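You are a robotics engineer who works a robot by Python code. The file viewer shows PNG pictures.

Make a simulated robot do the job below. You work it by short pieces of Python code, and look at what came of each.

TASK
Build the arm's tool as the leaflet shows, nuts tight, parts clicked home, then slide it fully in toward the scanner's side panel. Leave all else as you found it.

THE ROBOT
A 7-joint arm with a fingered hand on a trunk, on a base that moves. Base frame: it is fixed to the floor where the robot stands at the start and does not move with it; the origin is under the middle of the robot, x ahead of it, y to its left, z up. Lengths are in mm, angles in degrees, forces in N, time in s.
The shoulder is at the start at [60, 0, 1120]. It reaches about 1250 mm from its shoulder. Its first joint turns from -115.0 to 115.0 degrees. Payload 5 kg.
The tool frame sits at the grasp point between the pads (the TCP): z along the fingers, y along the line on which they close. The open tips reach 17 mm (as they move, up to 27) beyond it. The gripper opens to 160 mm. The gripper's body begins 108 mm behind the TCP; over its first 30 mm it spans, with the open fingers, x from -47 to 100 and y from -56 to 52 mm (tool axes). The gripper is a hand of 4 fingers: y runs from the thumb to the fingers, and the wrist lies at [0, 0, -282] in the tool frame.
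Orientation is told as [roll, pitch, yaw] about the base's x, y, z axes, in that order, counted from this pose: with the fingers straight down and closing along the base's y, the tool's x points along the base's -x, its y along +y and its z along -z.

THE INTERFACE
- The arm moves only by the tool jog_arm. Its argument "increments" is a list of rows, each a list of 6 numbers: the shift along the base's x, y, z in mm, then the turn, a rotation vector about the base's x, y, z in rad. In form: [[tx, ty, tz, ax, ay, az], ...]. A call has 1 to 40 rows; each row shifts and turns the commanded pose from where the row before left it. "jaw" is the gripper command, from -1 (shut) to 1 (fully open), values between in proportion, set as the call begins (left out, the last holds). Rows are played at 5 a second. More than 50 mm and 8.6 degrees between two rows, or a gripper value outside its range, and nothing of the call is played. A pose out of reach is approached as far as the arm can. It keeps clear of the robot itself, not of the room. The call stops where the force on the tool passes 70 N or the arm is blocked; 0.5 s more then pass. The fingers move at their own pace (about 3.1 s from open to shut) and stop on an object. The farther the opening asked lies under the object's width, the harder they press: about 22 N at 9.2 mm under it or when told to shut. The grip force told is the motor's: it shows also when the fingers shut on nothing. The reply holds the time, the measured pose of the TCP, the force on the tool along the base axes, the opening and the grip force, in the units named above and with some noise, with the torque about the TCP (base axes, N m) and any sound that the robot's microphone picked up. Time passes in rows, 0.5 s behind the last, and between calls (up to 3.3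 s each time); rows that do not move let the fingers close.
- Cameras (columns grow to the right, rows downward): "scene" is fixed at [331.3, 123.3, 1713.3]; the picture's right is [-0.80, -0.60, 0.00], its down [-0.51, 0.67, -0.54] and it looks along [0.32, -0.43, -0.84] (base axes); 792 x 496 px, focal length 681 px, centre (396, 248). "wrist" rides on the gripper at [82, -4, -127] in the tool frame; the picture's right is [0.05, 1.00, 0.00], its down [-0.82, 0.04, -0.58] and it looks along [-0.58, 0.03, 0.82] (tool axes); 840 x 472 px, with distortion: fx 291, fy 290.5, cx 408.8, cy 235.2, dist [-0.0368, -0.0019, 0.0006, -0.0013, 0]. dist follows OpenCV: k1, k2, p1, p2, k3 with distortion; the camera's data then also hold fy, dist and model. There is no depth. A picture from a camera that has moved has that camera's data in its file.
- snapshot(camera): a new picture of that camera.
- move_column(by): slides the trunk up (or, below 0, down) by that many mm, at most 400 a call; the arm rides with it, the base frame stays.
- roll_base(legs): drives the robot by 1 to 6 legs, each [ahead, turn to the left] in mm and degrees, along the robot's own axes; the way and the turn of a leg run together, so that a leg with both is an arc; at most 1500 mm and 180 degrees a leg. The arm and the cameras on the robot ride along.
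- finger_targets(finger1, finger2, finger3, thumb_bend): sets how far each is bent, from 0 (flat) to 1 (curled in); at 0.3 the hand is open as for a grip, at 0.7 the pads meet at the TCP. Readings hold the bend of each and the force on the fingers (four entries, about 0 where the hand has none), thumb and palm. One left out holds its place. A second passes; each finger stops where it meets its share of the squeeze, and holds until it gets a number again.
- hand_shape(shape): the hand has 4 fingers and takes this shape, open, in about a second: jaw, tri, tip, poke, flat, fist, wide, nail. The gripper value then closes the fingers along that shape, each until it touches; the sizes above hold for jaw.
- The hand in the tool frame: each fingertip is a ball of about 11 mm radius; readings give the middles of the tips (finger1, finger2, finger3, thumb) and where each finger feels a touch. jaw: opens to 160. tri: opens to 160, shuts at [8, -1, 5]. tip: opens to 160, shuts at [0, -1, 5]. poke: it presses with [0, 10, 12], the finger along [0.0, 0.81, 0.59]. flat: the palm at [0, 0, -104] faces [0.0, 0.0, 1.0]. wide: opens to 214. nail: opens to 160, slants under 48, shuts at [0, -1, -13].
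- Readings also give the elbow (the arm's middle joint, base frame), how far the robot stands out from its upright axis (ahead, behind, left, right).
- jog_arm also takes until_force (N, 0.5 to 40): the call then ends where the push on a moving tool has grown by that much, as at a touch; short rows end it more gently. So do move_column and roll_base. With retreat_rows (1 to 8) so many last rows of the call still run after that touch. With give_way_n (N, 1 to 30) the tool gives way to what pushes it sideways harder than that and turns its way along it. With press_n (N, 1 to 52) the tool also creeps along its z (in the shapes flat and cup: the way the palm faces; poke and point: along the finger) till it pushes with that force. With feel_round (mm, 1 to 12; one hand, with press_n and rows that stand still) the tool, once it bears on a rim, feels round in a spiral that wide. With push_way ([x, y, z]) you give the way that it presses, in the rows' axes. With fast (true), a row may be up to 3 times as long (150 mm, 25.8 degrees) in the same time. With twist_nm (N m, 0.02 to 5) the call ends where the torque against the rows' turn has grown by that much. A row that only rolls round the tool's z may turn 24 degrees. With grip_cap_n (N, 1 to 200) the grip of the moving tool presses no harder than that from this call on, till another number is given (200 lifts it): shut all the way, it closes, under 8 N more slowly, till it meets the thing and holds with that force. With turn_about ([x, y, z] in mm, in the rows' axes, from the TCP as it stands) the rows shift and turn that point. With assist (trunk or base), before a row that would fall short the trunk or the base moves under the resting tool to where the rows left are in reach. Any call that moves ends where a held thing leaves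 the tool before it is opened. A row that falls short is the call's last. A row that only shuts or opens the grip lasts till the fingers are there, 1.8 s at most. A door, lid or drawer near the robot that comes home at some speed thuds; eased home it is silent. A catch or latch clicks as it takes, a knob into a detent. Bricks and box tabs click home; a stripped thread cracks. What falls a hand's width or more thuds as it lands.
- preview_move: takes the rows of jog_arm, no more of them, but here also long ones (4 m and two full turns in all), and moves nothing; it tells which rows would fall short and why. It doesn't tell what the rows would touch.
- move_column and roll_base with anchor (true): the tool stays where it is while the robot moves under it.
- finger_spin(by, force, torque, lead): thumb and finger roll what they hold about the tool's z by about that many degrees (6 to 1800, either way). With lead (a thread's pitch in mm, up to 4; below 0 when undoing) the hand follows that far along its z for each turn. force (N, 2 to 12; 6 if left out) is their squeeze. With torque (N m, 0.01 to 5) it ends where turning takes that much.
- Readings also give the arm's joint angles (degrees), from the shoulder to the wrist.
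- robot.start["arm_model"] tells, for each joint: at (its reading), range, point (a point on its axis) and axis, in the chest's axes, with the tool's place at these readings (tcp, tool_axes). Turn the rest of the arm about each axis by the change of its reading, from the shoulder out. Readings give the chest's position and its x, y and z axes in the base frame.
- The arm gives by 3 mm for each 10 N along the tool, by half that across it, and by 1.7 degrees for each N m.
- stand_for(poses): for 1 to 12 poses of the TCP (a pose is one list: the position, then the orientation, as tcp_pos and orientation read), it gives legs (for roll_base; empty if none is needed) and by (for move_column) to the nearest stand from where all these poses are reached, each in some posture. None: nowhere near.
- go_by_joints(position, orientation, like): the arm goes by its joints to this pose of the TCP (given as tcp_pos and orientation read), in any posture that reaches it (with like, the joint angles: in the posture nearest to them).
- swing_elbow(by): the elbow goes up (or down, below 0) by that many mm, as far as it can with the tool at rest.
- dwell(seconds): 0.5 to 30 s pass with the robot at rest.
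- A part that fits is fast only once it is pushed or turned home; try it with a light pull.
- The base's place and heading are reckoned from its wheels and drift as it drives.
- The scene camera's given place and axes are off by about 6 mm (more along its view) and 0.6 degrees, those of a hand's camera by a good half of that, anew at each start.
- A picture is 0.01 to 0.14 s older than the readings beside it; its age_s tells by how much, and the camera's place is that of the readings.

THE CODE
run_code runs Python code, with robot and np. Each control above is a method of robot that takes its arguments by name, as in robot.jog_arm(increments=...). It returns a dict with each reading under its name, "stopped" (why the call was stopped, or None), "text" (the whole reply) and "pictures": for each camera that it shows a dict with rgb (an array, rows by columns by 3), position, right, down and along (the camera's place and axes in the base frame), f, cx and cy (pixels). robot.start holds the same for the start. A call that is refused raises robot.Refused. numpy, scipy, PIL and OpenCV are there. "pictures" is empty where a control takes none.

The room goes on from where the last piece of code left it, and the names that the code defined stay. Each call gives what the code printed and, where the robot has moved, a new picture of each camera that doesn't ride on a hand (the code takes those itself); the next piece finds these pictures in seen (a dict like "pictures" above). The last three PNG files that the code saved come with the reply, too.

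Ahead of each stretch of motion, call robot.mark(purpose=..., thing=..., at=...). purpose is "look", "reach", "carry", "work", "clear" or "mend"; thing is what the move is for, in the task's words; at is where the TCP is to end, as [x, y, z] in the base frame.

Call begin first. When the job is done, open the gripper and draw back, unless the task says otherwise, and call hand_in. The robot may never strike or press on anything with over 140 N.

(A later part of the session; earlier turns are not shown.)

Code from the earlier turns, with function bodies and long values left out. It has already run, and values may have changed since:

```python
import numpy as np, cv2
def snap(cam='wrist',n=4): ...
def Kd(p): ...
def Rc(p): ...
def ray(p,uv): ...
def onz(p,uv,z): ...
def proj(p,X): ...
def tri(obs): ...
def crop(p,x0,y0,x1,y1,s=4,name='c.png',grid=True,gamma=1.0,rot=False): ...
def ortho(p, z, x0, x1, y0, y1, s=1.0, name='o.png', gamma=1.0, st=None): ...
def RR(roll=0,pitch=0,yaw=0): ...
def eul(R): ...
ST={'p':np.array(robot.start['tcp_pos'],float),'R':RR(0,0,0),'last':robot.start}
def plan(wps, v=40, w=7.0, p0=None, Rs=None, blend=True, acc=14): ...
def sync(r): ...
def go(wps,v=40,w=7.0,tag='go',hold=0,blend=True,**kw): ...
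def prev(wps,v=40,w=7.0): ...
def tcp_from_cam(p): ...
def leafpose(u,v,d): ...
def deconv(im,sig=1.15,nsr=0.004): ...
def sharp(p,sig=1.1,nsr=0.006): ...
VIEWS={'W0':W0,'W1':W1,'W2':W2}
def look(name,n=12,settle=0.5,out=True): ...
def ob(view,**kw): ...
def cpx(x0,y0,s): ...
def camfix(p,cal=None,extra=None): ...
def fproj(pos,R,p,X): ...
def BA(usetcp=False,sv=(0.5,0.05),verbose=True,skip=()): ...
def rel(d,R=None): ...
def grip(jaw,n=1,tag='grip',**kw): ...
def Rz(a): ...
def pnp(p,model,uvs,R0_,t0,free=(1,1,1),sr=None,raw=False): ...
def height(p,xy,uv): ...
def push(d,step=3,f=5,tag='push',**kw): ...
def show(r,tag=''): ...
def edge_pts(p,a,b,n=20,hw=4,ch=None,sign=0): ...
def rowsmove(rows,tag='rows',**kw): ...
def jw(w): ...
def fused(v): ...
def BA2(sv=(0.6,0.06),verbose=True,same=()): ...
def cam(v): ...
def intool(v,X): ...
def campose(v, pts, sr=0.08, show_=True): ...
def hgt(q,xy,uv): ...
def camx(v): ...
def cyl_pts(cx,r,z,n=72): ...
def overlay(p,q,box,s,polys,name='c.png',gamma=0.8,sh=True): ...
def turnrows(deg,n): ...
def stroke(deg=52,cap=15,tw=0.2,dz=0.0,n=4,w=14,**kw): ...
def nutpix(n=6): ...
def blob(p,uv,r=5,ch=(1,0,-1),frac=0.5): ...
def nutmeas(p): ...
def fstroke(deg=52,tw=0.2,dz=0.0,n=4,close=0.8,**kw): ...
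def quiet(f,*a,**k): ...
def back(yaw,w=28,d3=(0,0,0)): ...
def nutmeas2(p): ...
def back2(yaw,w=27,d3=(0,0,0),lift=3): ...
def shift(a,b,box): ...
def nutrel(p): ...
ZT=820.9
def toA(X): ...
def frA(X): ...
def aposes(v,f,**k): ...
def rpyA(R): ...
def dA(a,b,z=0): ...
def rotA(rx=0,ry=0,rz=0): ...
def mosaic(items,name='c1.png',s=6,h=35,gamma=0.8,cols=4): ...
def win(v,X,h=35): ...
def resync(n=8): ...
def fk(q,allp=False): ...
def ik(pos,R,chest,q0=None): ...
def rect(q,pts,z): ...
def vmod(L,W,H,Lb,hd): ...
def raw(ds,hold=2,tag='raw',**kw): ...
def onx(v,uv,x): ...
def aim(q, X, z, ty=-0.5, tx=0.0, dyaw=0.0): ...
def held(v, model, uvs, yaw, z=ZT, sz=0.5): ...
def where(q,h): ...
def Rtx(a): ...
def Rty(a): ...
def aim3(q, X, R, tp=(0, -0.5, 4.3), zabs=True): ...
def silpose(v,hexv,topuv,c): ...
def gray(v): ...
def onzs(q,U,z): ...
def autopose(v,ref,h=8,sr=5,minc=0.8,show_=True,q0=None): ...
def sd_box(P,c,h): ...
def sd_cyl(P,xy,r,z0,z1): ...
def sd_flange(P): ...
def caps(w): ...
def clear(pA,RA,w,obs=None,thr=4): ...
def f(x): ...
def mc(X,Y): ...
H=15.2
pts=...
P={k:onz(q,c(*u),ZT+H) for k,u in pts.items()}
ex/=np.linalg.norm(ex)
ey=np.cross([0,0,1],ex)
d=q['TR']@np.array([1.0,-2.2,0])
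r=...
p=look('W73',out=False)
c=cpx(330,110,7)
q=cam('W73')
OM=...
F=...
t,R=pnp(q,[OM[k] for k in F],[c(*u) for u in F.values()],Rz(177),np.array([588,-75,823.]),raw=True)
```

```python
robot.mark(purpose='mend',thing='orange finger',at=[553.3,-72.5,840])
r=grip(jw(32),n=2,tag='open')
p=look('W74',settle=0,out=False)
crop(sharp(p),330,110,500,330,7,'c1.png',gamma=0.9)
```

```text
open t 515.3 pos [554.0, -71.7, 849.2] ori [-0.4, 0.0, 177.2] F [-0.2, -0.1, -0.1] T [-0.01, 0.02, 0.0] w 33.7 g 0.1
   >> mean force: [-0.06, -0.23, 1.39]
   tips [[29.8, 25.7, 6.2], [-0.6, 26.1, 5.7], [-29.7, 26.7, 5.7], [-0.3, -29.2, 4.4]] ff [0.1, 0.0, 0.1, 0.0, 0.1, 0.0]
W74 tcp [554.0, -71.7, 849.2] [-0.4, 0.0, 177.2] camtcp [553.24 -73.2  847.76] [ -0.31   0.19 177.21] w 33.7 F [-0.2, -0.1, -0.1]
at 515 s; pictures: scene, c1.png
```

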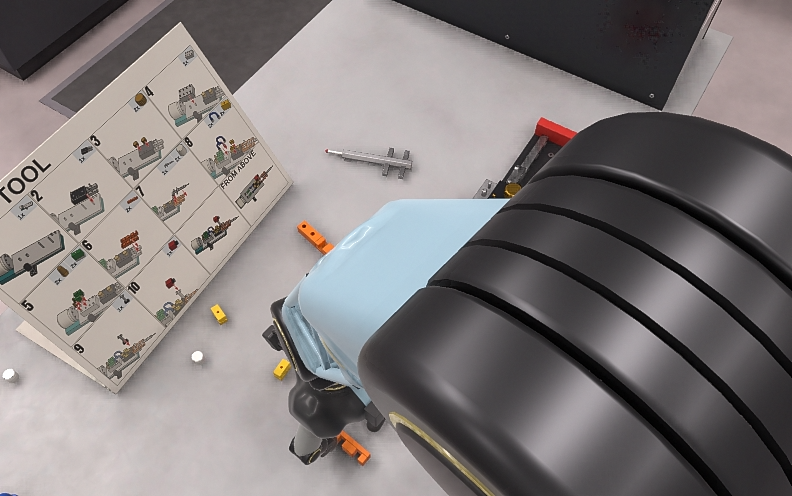

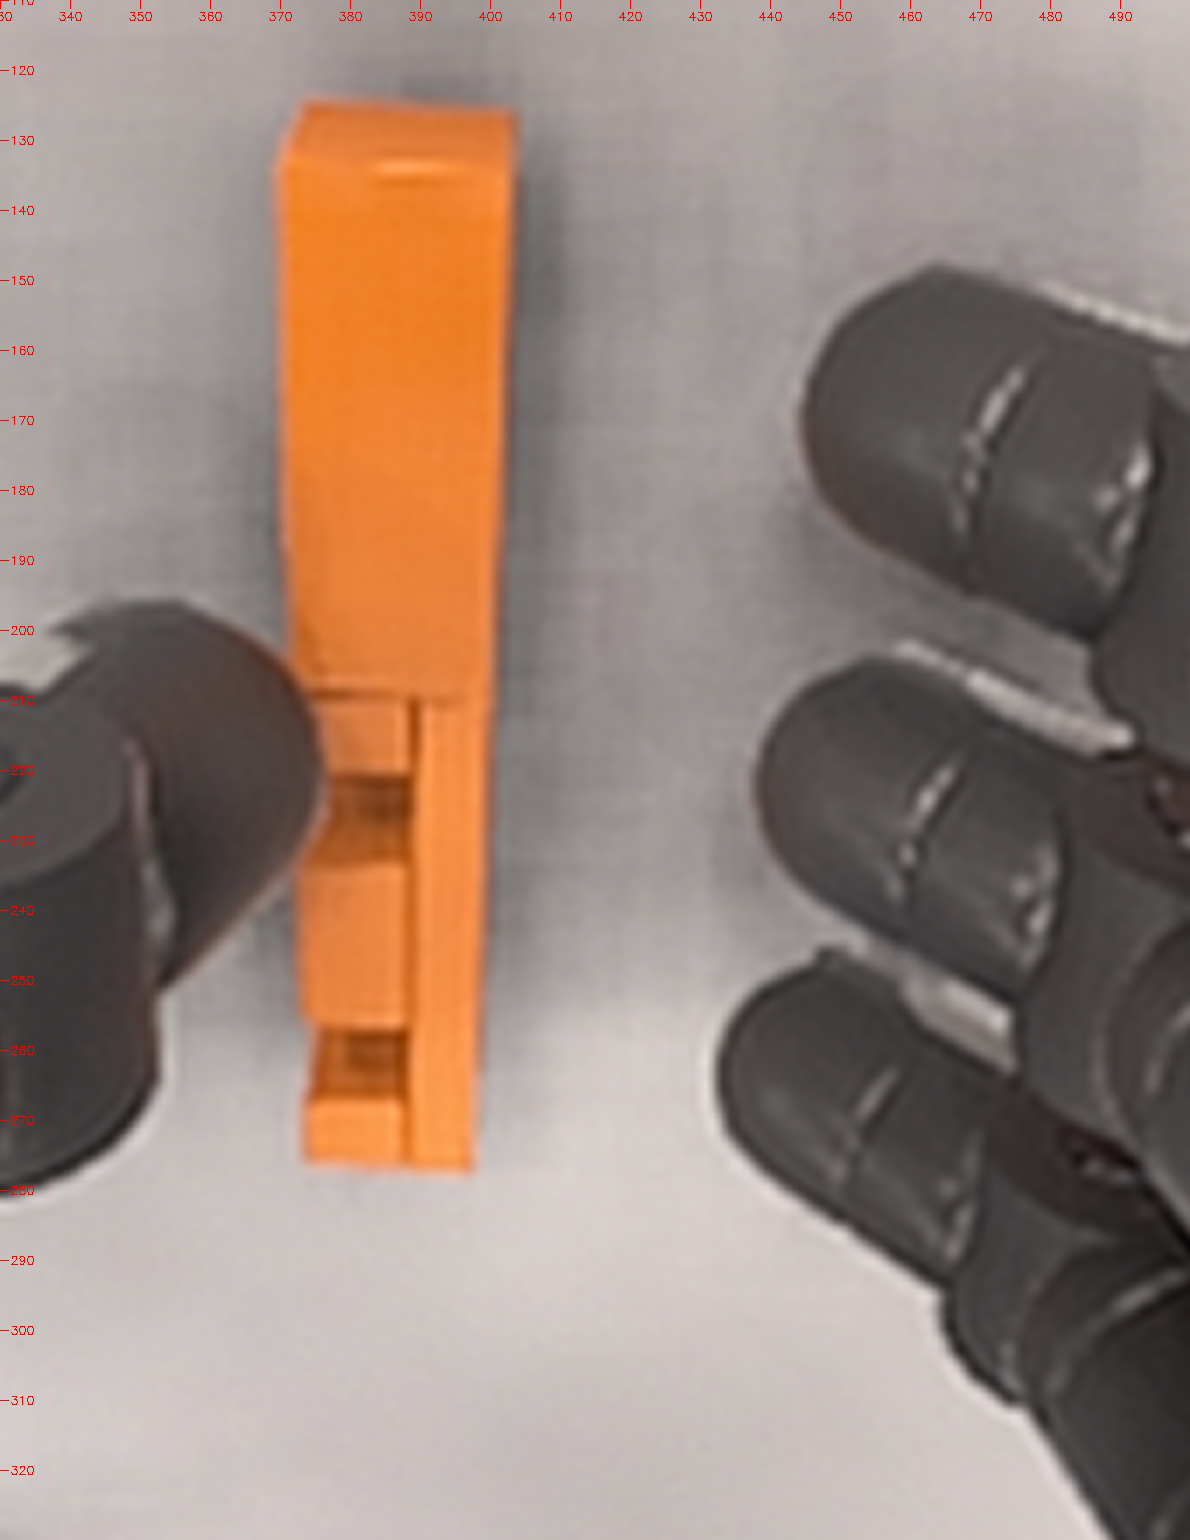

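```python
print(ST['last']['text'])
c=cpx(330,110,7);q=cam('W74')
F={'rR':(275,162),'rR0':(515,172),'rL':(303,100),'rL0':(520,110),'fR':(301,1162),'fR0':(474,1172)}
OM['fR0']=(85.6,8,0);OM['fL0']=(85.6,-8,0)
t,R=pnp(q,[OM[k] for k in F],[c(*u) for u in F.values()],Rz(177)@Rtx(90),np.array([588,-70,829.]),raw=True,sr=3)
for k in ['rL0','rR0','rL','rR','fR0','fR']: X=t+R@np.array(OM[k]);print(k,X.round(1),((X-q['T'])@q['TR']).round(1), ((onz(q,c(*F.get(k)),ZT+(16 if 'R' in k else 0))-q['T'])@q['TR']).round(1))
print(q['T'],ST['p'])
```

```text
clock: 515.3
tcp_pos: [554.0, -71.7, 849.2]
orientation: [-0.4, 0.0, 177.2]
force: [-0.2, -0.1, -0.1]
mean force: [-0.06, -0.23, 1.39]
torque: [-0.01, 0.02, 0.0]
gripper_width: 33.7
grip_force: 0.1
shape: jaw
bend: [0.62, 0.62, 0.62, 0.61]
finger forces: [0.1, 0.0, 0.1, 0.0, 0.1, 0.0]
fingertips: [[29.8, 25.7, 6.2], [-0.6, 26.1, 5.7], [-29.7, 26.7, 5.7], [-0.3, -29.2, 4.4]]
joint angles: [-5.4, 31.5, -15.6, 123.9, 19.0, 26.8, 67.5]
elbow: [325.4, 14.4, 1523.0]
joints allow a turn about the tool's z of: [150.0, -320.0]
trunk travel left (down, up): [-475.0, 515.0]
robot x, y, heading: [-29.6, -3.9, -0.2]
stands out: [691.0, 310.0, 350.0, 350.0]
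chest position: [-30.5, -1.3, 1119.5]
chest axes: [[1.0, -0.0032, -0.0001], [0.0032, 1.0, -0.0001], [0.0001, 0.0001, 1.0]]
 pnp t [590.58 -69.5  831.17] rpy [ 89.91   1.24 177.15] sd [0.23 0.09 0.72 0.48 0.35 0.1 ] rms px 0.63
rL0 [598.4 -69.9 823.3] [44.6 -4.5 25.9] [43.7 -4.2 28.3]
rR0 [598.1 -69.9 839.3] [44.2 -4.6  9.9] [43.8 -4.2 12.3]
rL [599.2 -54.7 823.4] [ 44.6 -19.7  25.9] [ 43.5 -20.3  28.4]
rR [598.8 -54.7 839.4] [ 44.3 -19.8   9.9] [ 43.6 -20.5  12.4]
fR0 [504.9 -65.3 837.3] [-49.   -4.7  11.7] [-49.4  -4.2  12.1]
fR [505.7 -50.1 837.3] [-49.  -19.9  11.8] [-49.1 -20.4  12.2]
[553.66 -72.38 849.1 ] [555.   -73.98 842.7 ]
at 515 s; pictures: none, as the robot has not moved
```

```python
ST['p']=np.array([553.8,-72.3,848.8]);ST['R']=RR(-0.3,0.1,177.2)
yd=ST['R'][:,1]*[1,1,0];yd/=np.linalg.norm(yd)
piv=ST['p']+yd*(-4.2);piv[2]=ZT
def tipat(x,z,ty=26.1,tz=6.0): return piv+yd*(x-ty)+np.array([0,0,z+tz])
robot.mark(purpose='mend',thing='orange finger',at=list(tipat(29,14)))
r=go([(ST['p']+[0,0,10.5],None),(tipat(-1,33),None)],v=9,hold=0)
r=go([(tipat(-1,27.0),None)],v=3,hold=2)
p=look('W75',settle=0,out=False)
crop(sharp(p),330,110,500,330,5,'c1.png',gamma=0.9)
```

```text
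go t 517.0 pos [556.3, -45.1, 854.4] ori [-0.3, 0.1, 177.3] F [0.4, 0.1, 0.4] T [-0.02, 0.0, 0.01] w 33.2 g 0.1
   err [ 0.97 -4.06 -5.5 ] q [-9.0, 30.9, -16.1, 123.9, 18.9, 27.4, 70.7]
go t 517.8 pos [556.0, -44.4, 851.4] ori [0.1, 0.1, 177.3] F [-0.4, -1.2, 8.8] T [-0.23, 0.07, 0.0] w 33.7 g 0.0
   >> mean force: [-0.26, -1.77, 7.56] | touch: [[29.5, 24.1, 15.9], [0.3, 24.4, 15.9], [-30.0, 23.9, 16.4], -]
   err [ 0.67 -3.36 -2.5 ] q [-9.4, 31.3, -16.3, 124.0, 18.8, 26.8, 71.0]
W75 tcp [556.0, -44.4, 851.4] [0.1, 0.1, 177.3] camtcp [556.15 -46.25 850.43] [  0.11   0.3  177.28] w 33.7 F [-0.4, -1.2, 8.8]
at 518 s; pictures: scene, c1.png
```

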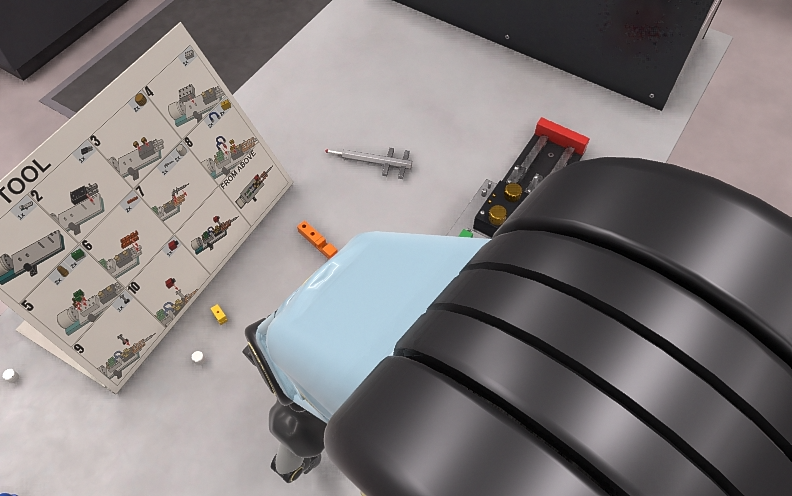

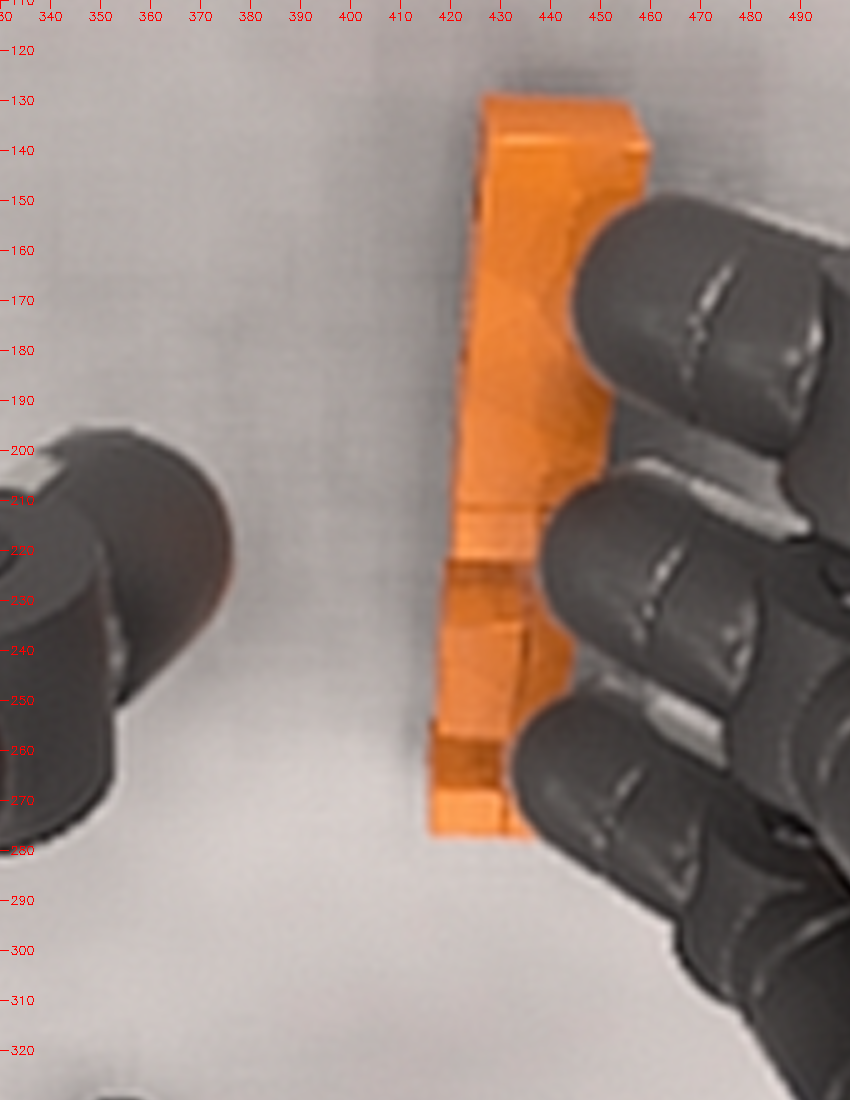

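```python
ST['p']=ST['p']+np.array([1.2,-1.7,-6.1]);p0=ST['p'].copy()
r=go([(p0+yd*6,None),(p0+yd*12+[0,0,-1.2],None),(p0+yd*17+[0,0,-3.6],None)],v=3,hold=1)
p=look('W76',settle=0,out=False)
crop(sharp(p),330,110,500,330,5,'c1.png',gamma=0.9)
```

```text
go t 519.3 pos [554.8, -60.6, 844.1] ori [-0.3, 0.1, 177.2] F [0.2, 0.1, -0.7] T [0.0, -0.01, 0.02] w 32.9 g 0.1
   err [-0.9  -0.88 -0.1 ] q [-6.8, 31.9, -15.5, 124.0, 19.3, 26.2, 68.6]
W76 tcp [554.8, -60.6, 844.1] [-0.3, 0.1, 177.2] camtcp [554.21 -60.74 843.57] [ -0.25   0.18 177.15] w 32.9 F [0.2, 0.1, -0.7]
at 519 s; pictures: scene, c1.png
```

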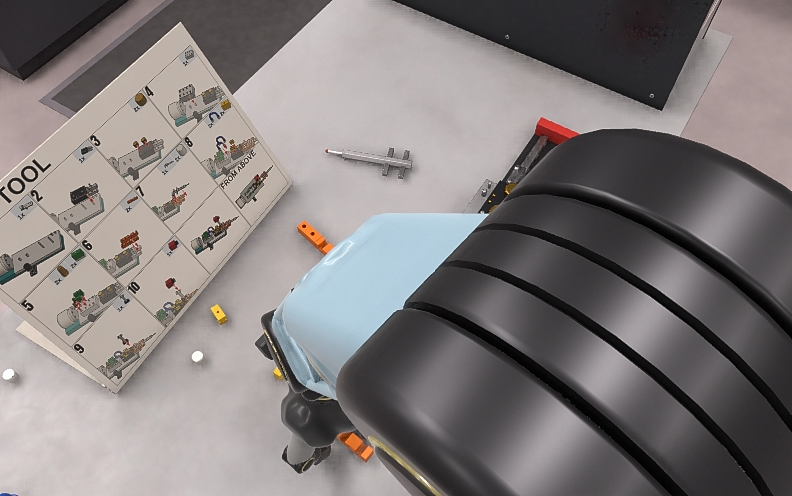

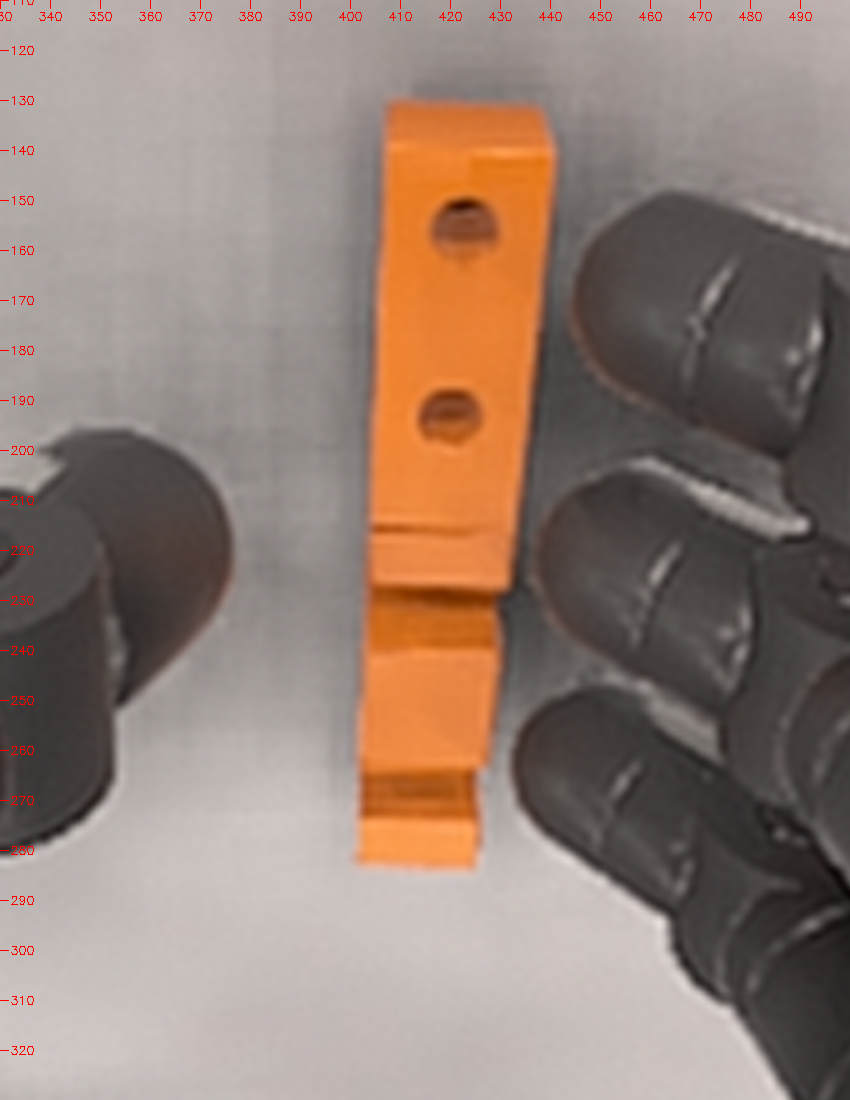

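```python
for k in OM: OM[k]=(OM[k][0],OM[k][1],16.0 if OM[k][2]>1 else 0.0)
c=cpx(330,110,5);q=cam('W76')
F={'h1':(464,231),'h2':(451,417),'rL':(384,147),'rR':(556,152),'rL0':(388,99),'rR0':(541,107),'n4L':(368,585),'n4R':(511,591),'n2L':(360,766),'n2R':(487,770),'fL':(355,865),'fR':(475,869)}
t,R=pnp(q,[OM[k] for k in F],[c(*u) for u in F.values()],Rz(177),np.array([588,-70,821.]),raw=True,sr=0.2)
h=held('W76',[OM[k] for k in F],[c(*u) for u in F.values()],177)
X=q['position']+Rc(q)@h[0]+Rc(q)@h[1]@np.array([35,0,13.2]);print(X,(X-q['T'])@q['TR'])
Rt=RR(5,0,177.2);pt=aim3(q,X,Rt,tp=(0,-1.0,4.6));print(pt,ST['p'])
r=go([(pt,Rt)],v=3,w=2,hold=2)
if r['force'][2]<3:
    r=grip(-1,n=2)
p=look('W77',settle=0,out=False)
crop(sharp(p),330,110,500,330,7,'c1.png',gamma=0.9)
```

```text
pnp t [589.44 -67.85 819.84] rpy [ -0.12  -0.03 177.51] sd [0.16 0.07 0.34 0.18 0.16 0.07] rms px 0.27
 held [589.6  -67.83 820.17 177.6 ] tool [35.31  5.54 24.03] res [ 0.1 -0.2 -0.1 -0.1  0.1 -0.2 -0.   0.6 -0.3 -0.2  0.4 -0.2 -0.3 -0.2 -0.4 -0.2 -0.2  0.   0.4  0.3 -0.1  0.2  0.5  0.4]
[554.63 -66.36 833.37] [ 0.35  5.74 10.74]
[555.76 -66.01 838.1 ] [555.7  -59.72 844.2 ]
go t 520.7 pos [555.2, -65.5, 841.9] ori [5.1, -0.1, 177.3] F [-0.8, 1.8, 5.9] T [0.25, 0.01, 0.07] w 32.9 g 0.0
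   >> mean force: [-0.39, 1.28, 4.76] | touch: [-, -, -, [1.1, -31.8, 18.1]]
   err [-0.56  0.51  3.8 ] q [-13.8, 33.4, -21.3, 123.8, 15.3, 25.3, 74.4]
W77 tcp [555.2, -65.5, 841.9] [5.1, -0.1, 177.3] camtcp [555.78 -67.24 840.86] [  5.2    0.11 177.32] w 32.9 F [-0.8, 1.8, 5.9]
at 521 s; pictures: scene, c1.png
```

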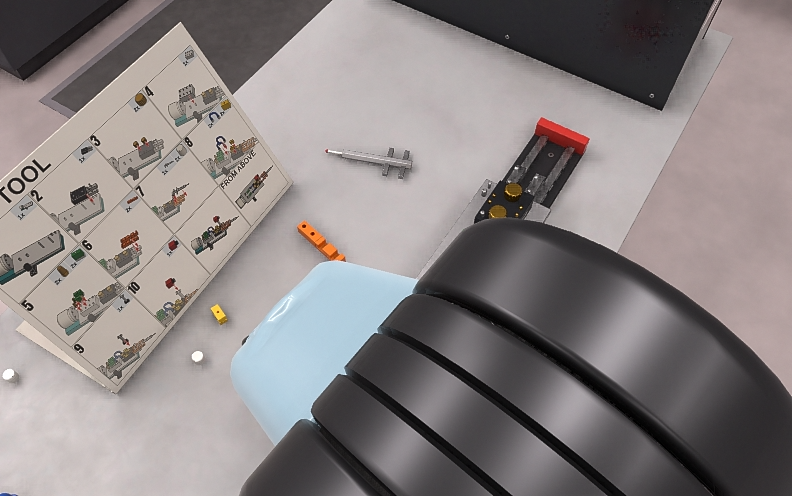

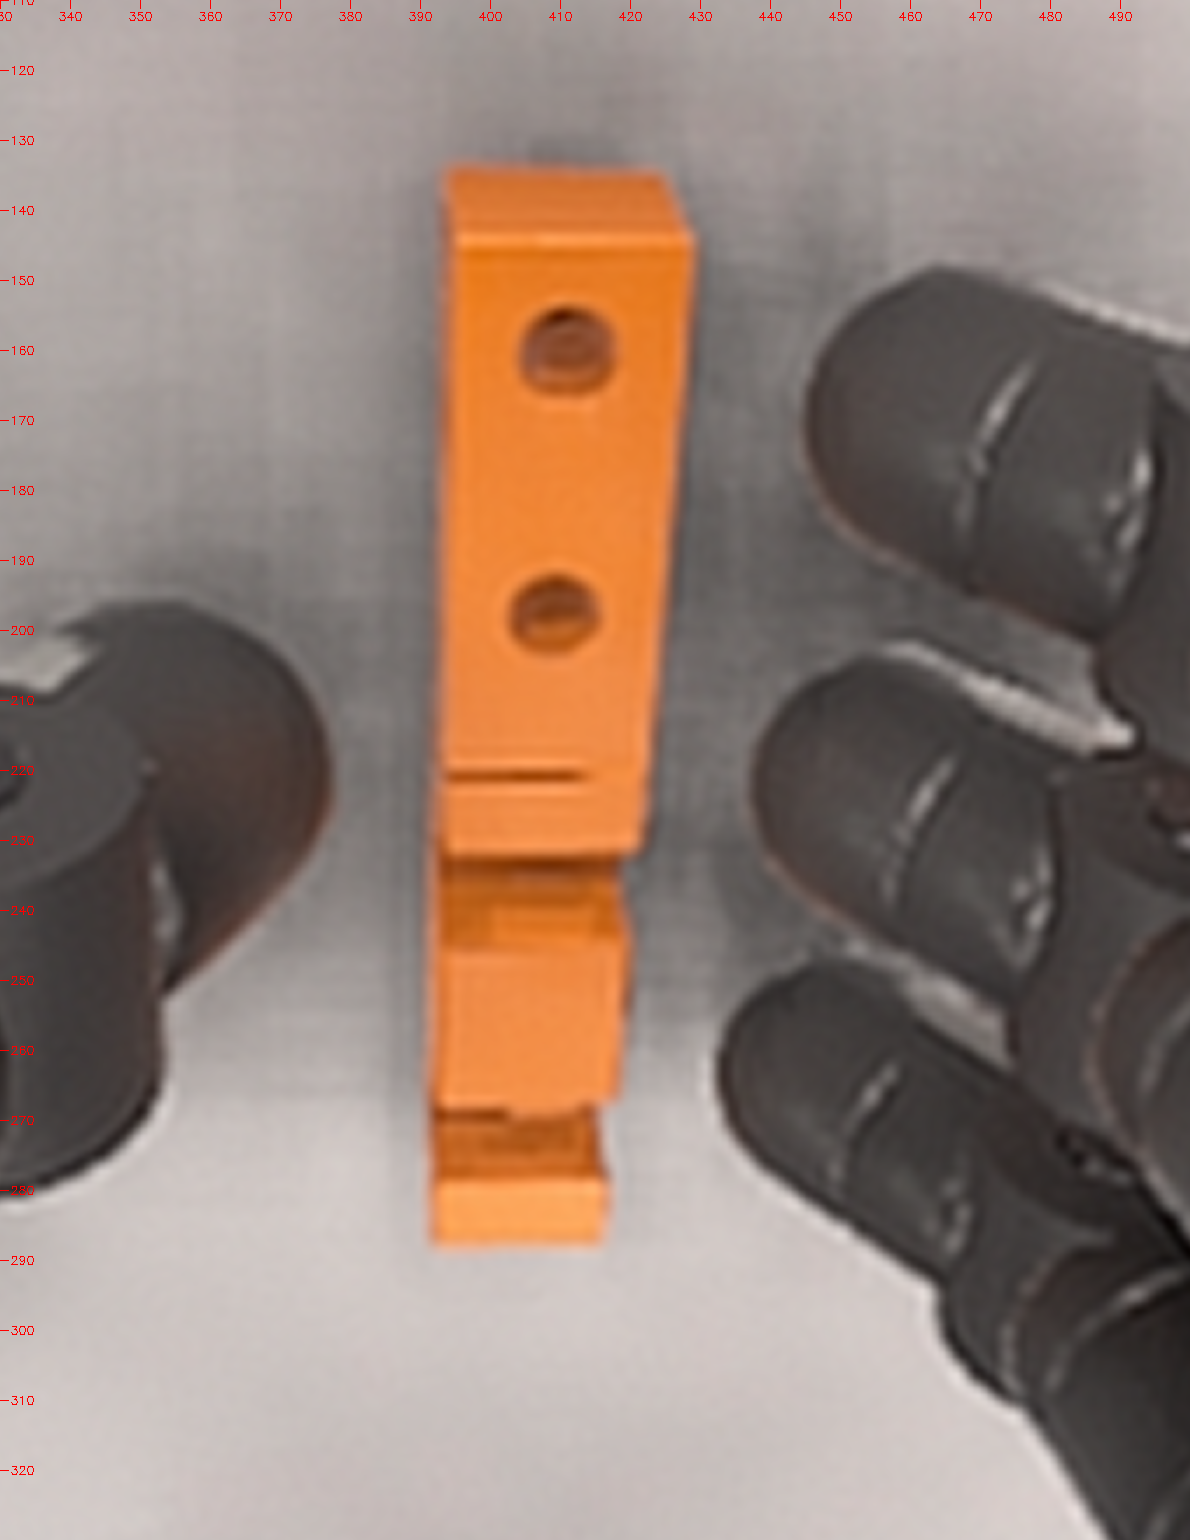

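```python
r=raw([(0,0,1.3)],hold=1,jaw=-1,tag='grip');print(r['fingertips'],r['finger forces'])
p=look('W78',out=False);print(p['read']['touch'],p['read']['mean force'])
crop(sharp(p),330,110,500,330,7,'c1.png',gamma=0.9)
```

```text
grip t 521.6 pos [555.1, -67.8, 841.3] ori [5.3, -0.1, 177.3] F [0.6, 0.6, 2.9] T [0.08, 0.0, 0.02] w 16.4 g 0.1
   >> touch: [-, -, -, [0.5, -21.2, 16.9]]
[[29.5, 18.4, 6.5], [0.8, 18.4, 6.2], [-29.6, 17.7, 5.7], [-0.4, -21.2, 4.3]] [0.1, 0.0, 0.2, 0.0, 3.1, 0.0]
W78 tcp [555.1, -67.9, 841.4] [5.3, -0.1, 177.3] camtcp [555.24 -68.52 840.62] [  5.41  -0.03 177.28] w 13.1 F [-0.2, -0.5, 2.2]
[[31.1, 6.8, 6.1], [0.5, 6.7, 6.9], None, [0.9, -17.7, 12.8]] [-0.12, 0.18, 2.83]
at 522 s; pictures: scene, c1.png
```

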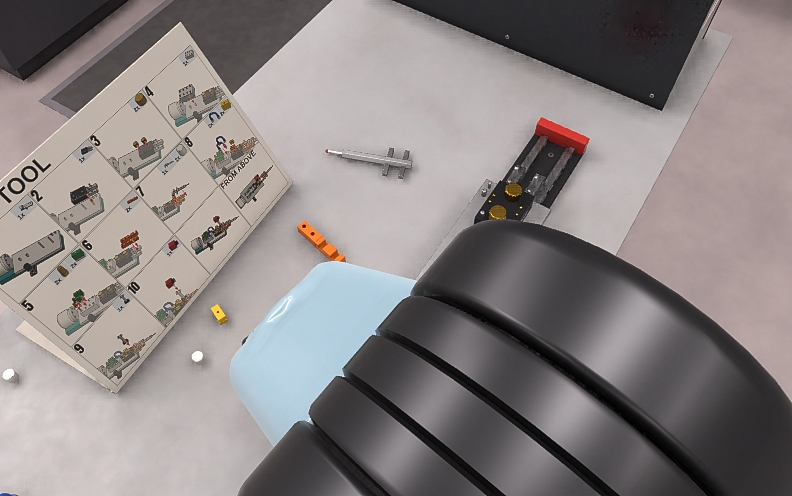

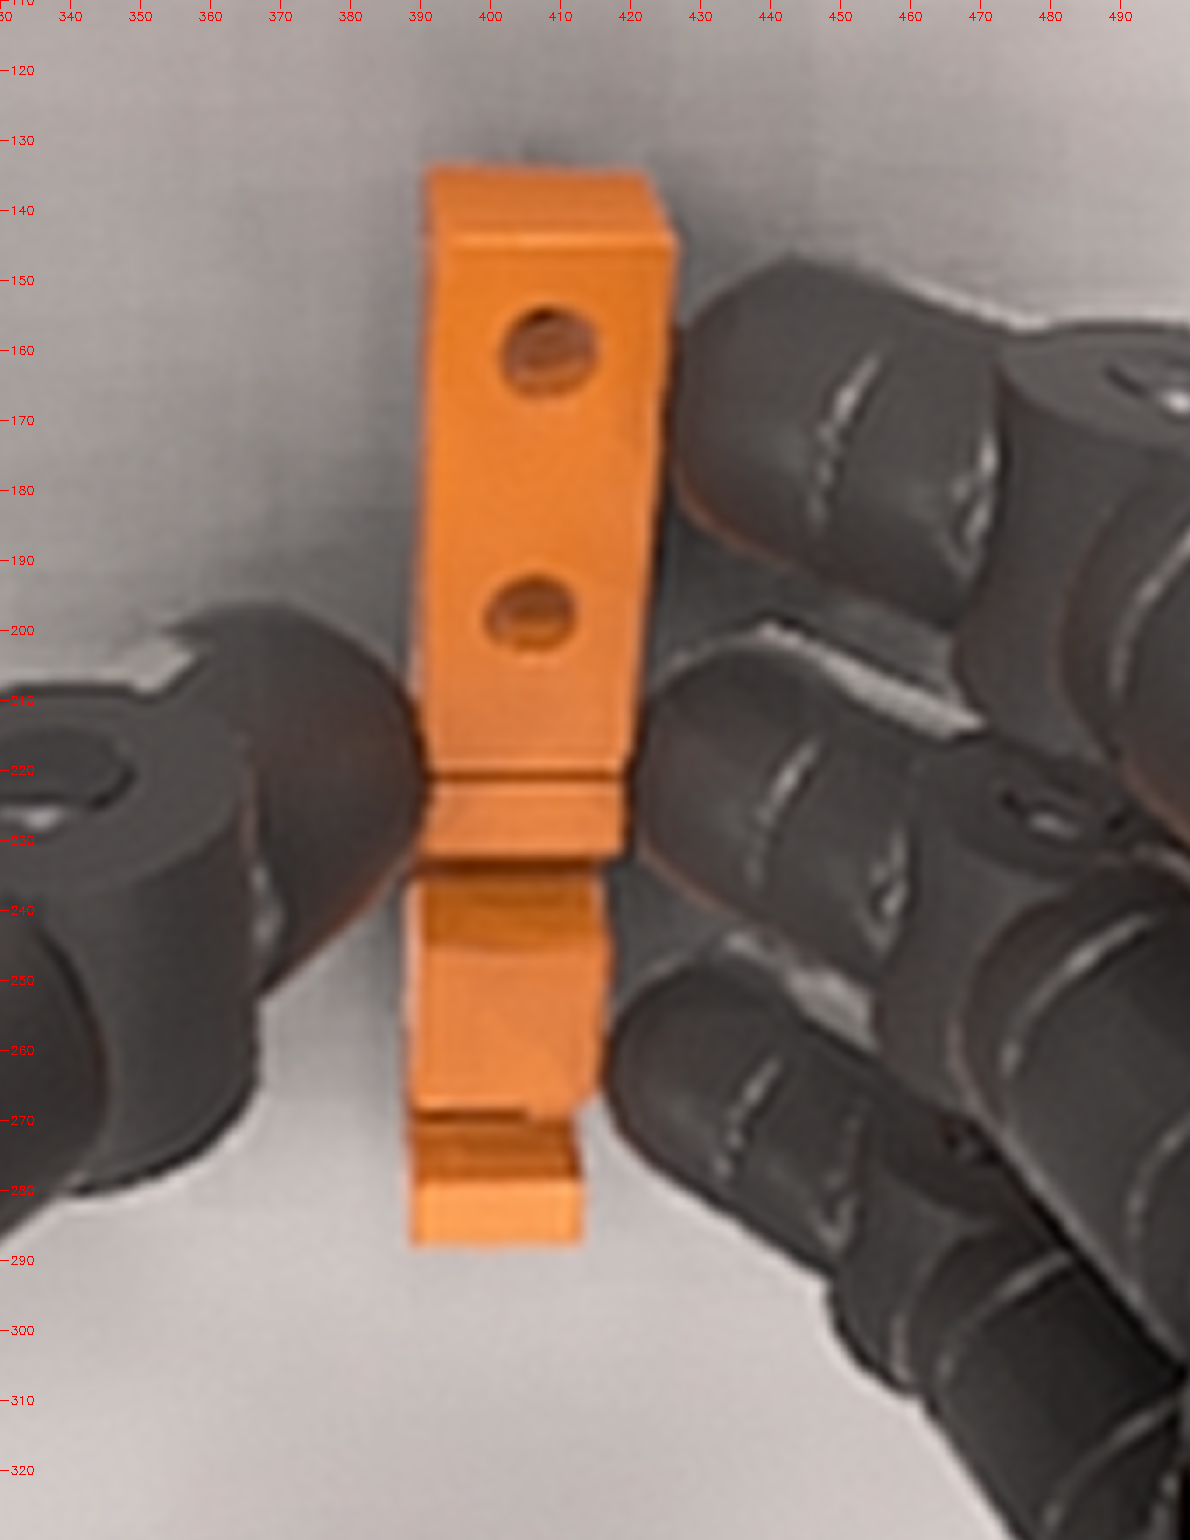

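```python
r=grip(-1,n=1)
p=look('W79',settle=0,out=False)
crop(sharp(p),330,110,500,330,7,'c1.png',gamma=0.9)
```

```text
grip t 523.5 pos [554.7, -68.0, 840.8] ori [5.3, -0.1, 177.3] F [0.0, 1.5, 2.7] T [0.08, 0.03, -0.03] w 11.4 g 21.4
   >> mean force: [0.16, 0.41, 1.57] | touch: [[29.2, 6.7, 5.2], [-0.7, 7.6, 5.4], [-29.9, 6.7, 6.1], [-0.4, -10.2, 5.5]]
   tips [[29.4, 14.7, 5.8], [-0.2, 14.0, 5.8], [-29.7, 15.0, 5.4], [0.2, -17.8, 3.8]] ff [7.8, 5.9, 7.8, 0.0, 23.8, 0.1]
W79 tcp [554.7, -68.0, 840.8] [5.3, -0.1, 177.3] camtcp [554.58 -69.08 840.14] [  5.45   0.03 177.25] w 11.4 F [0.0, 1.5, 2.7]
at 523 s; pictures: scene, c1.png
```

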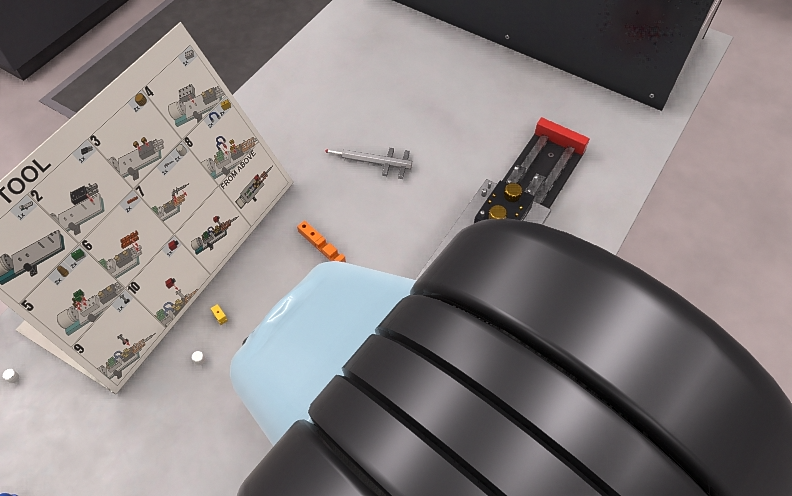

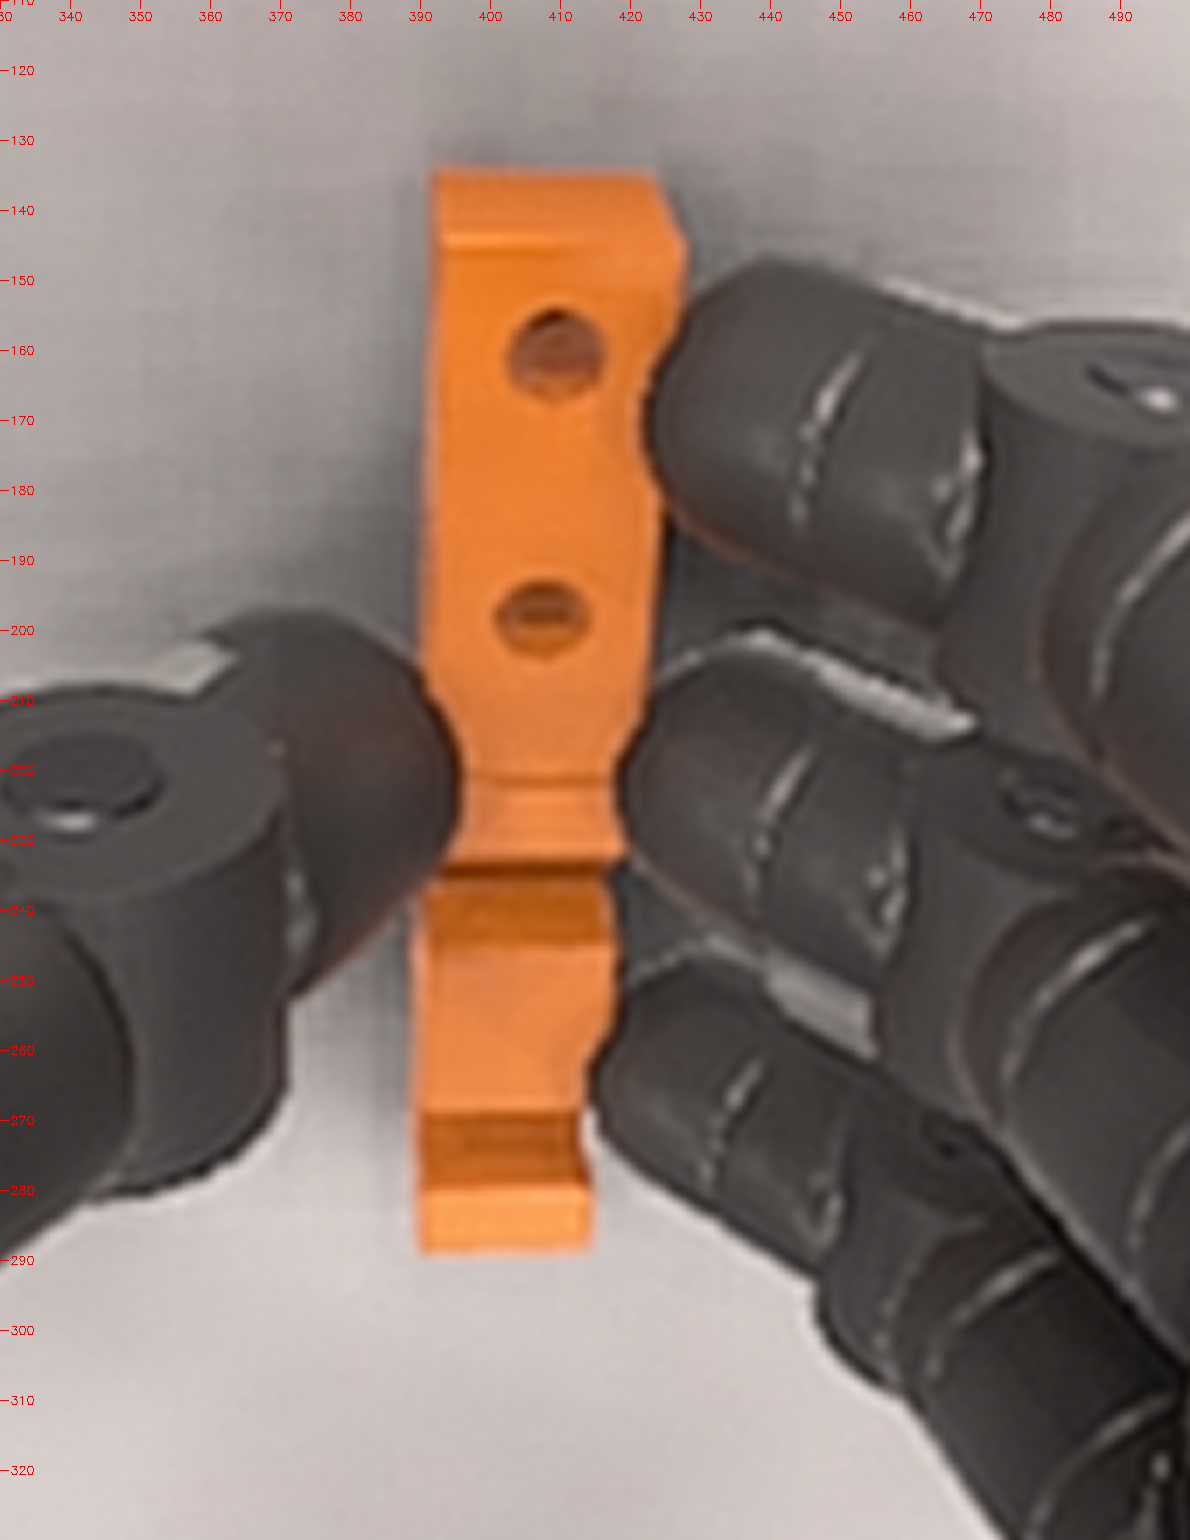

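```python
import inspect
c=cpx(330,110,7)
pk={'h1':c(556,356),'h2':c(542,619),'rL':c(436,240),'rR':c(688,245),'rL0':c(433,167),'rR0':c(655,175),'fL':c(417,1254),'fR':c(591,1251)}
ks=list(pk)
q=cam('W79')
print(q['T'],eul(q['TR']))
try:
    hO=held('W79',[OM[k] for k in ks],[pk[k] for k in ks],177)
except Exception as e: print(e)
tw=q['position']+Rc(q)@hO[0];Rw=Rc(q)@hO[1]
t2,R2=pnp(q,[OM[k] for k in ks],[pk[k] for k in ks],Rw,tw,raw=True,sr=5)
def opoly(t,R):
    f=lambda P:np.array(P,float)@R.T+t
    th=np.linspace(0,2*np.pi,24)
    return [(f([OM['rL'],OM['rR'],OM['fR'],OM['fL']]),(0,0,255)),(f([OM['rL0'],OM['rR0'],OM['fR0'],OM['fL0']]),(0,255,0)),
      (f(np.c_[3.25*np.cos(th),3.25*np.sin(th),16+0*th]),(0,0,255)),(f(np.c_[20+3.25*np.cos(th),3.25*np.sin(th),16+0*th]),(0,0,255)),
      (f([OM['n4L'],OM['n4R'],OM['n3R'],OM['n3L']]),(0,0,255)),(f([OM['n2L'],OM['n2R'],OM['n1R'],OM['n1L']]),(0,0,255))]
overlay(VIEWS['W79'],q,(330,110,480,310),6,opoly(tw,Rw),'c.png')
crop(sharp(VIEWS['W79']),0,0,840,472,2,'w.png')
```

```text
[554.64 -68.49 840.82] [  5.39  -0.02 177.27]
 held [588.81 -69.65 820.89 177.14] tool [34.19 -2.34 19.79] res [ 0.2  0.  -0.   0.   0.7  0.  -0.4  0.2 -0.3 -0.1 -0.2 -0.3 -0.   0.2  0.  -0.1]
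 pnp t [588.77 -69.79 820.8 ] rpy [  0.71  -0.05 177.19] sd [0.25 0.11 0.55 0.43 0.27 0.1 ] rms px 0.21
at 523 s; pictures: c.png, w.png
```

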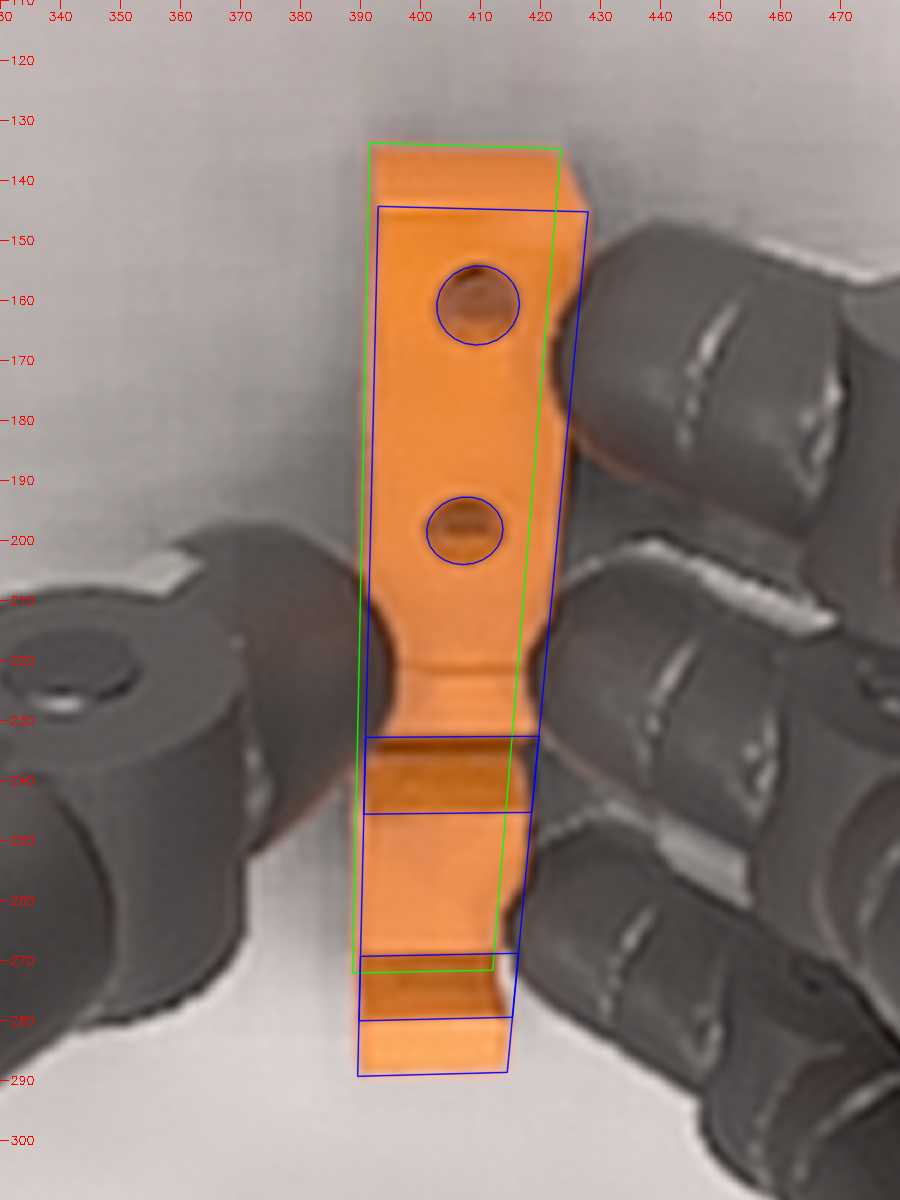

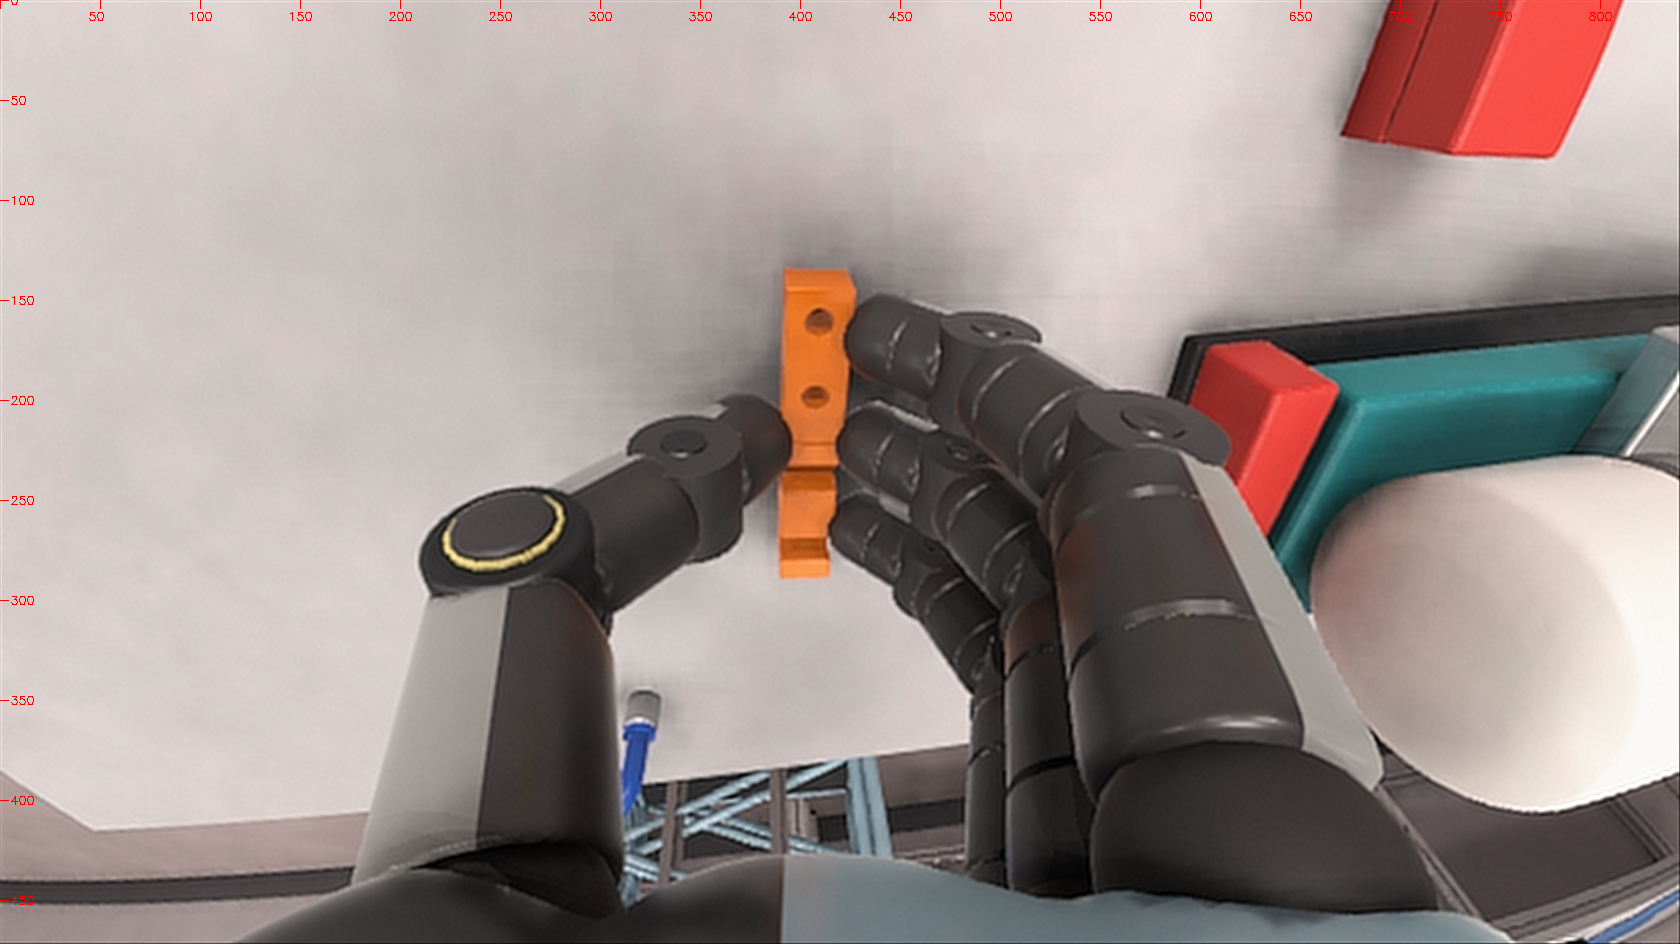

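```python
tpO=np.array([34.19,-2.34,19.79])
R1=RR(5,0,-85.3)
ph=frA([49.85,-16.6,56])-R1@tpO
print(ph)
robot.mark(purpose='carry',thing='orange finger',at=[float(x) for x in frA([49.85,-16.6,15])-R1@tpO])
p0=ST['p'].copy()
r=go([(p0+[0,0,35],None),(p0+[0,-10,120],RR(5,0,-172)),(np.array([552,-190,992]),RR(5,0,-140)),(np.array([548,-440,992]),RR(5,0,-92)),(ph+[0,8,18],R1),(ph,R1)],v=38,w=7,hold=1)
look('W80')
```

```text
[ 545.69 -537.6   948.87]
go t 528.3 pos [543.4, -538.0, 949.0] ori [5.3, -0.2, -85.5] F [0.2, 0.0, -0.2] T [0.01, 0.02, 0.01] w 11.6 g 22.3
   >> touch: [[30.5, 7.0, 6.1], [-0.7, 7.3, 4.6], [-29.8, 7.2, 5.9], [0.2, -8.3, 3.8]]
   err [-2.29 -0.4   0.13] q [44.8, 38.2, -4.0, 90.8, 8.8, 48.0, -58.3]
W80 tcp [543.5, -537.9, 949.0] [5.3, -0.2, -85.5] camtcp [ 546.07 -538.04  948.43] [  5.36  -0.05 -85.55] w 11.6 F [0.5, -0.8, -0.7]
at 529 s; pictures: scene, w.png
```

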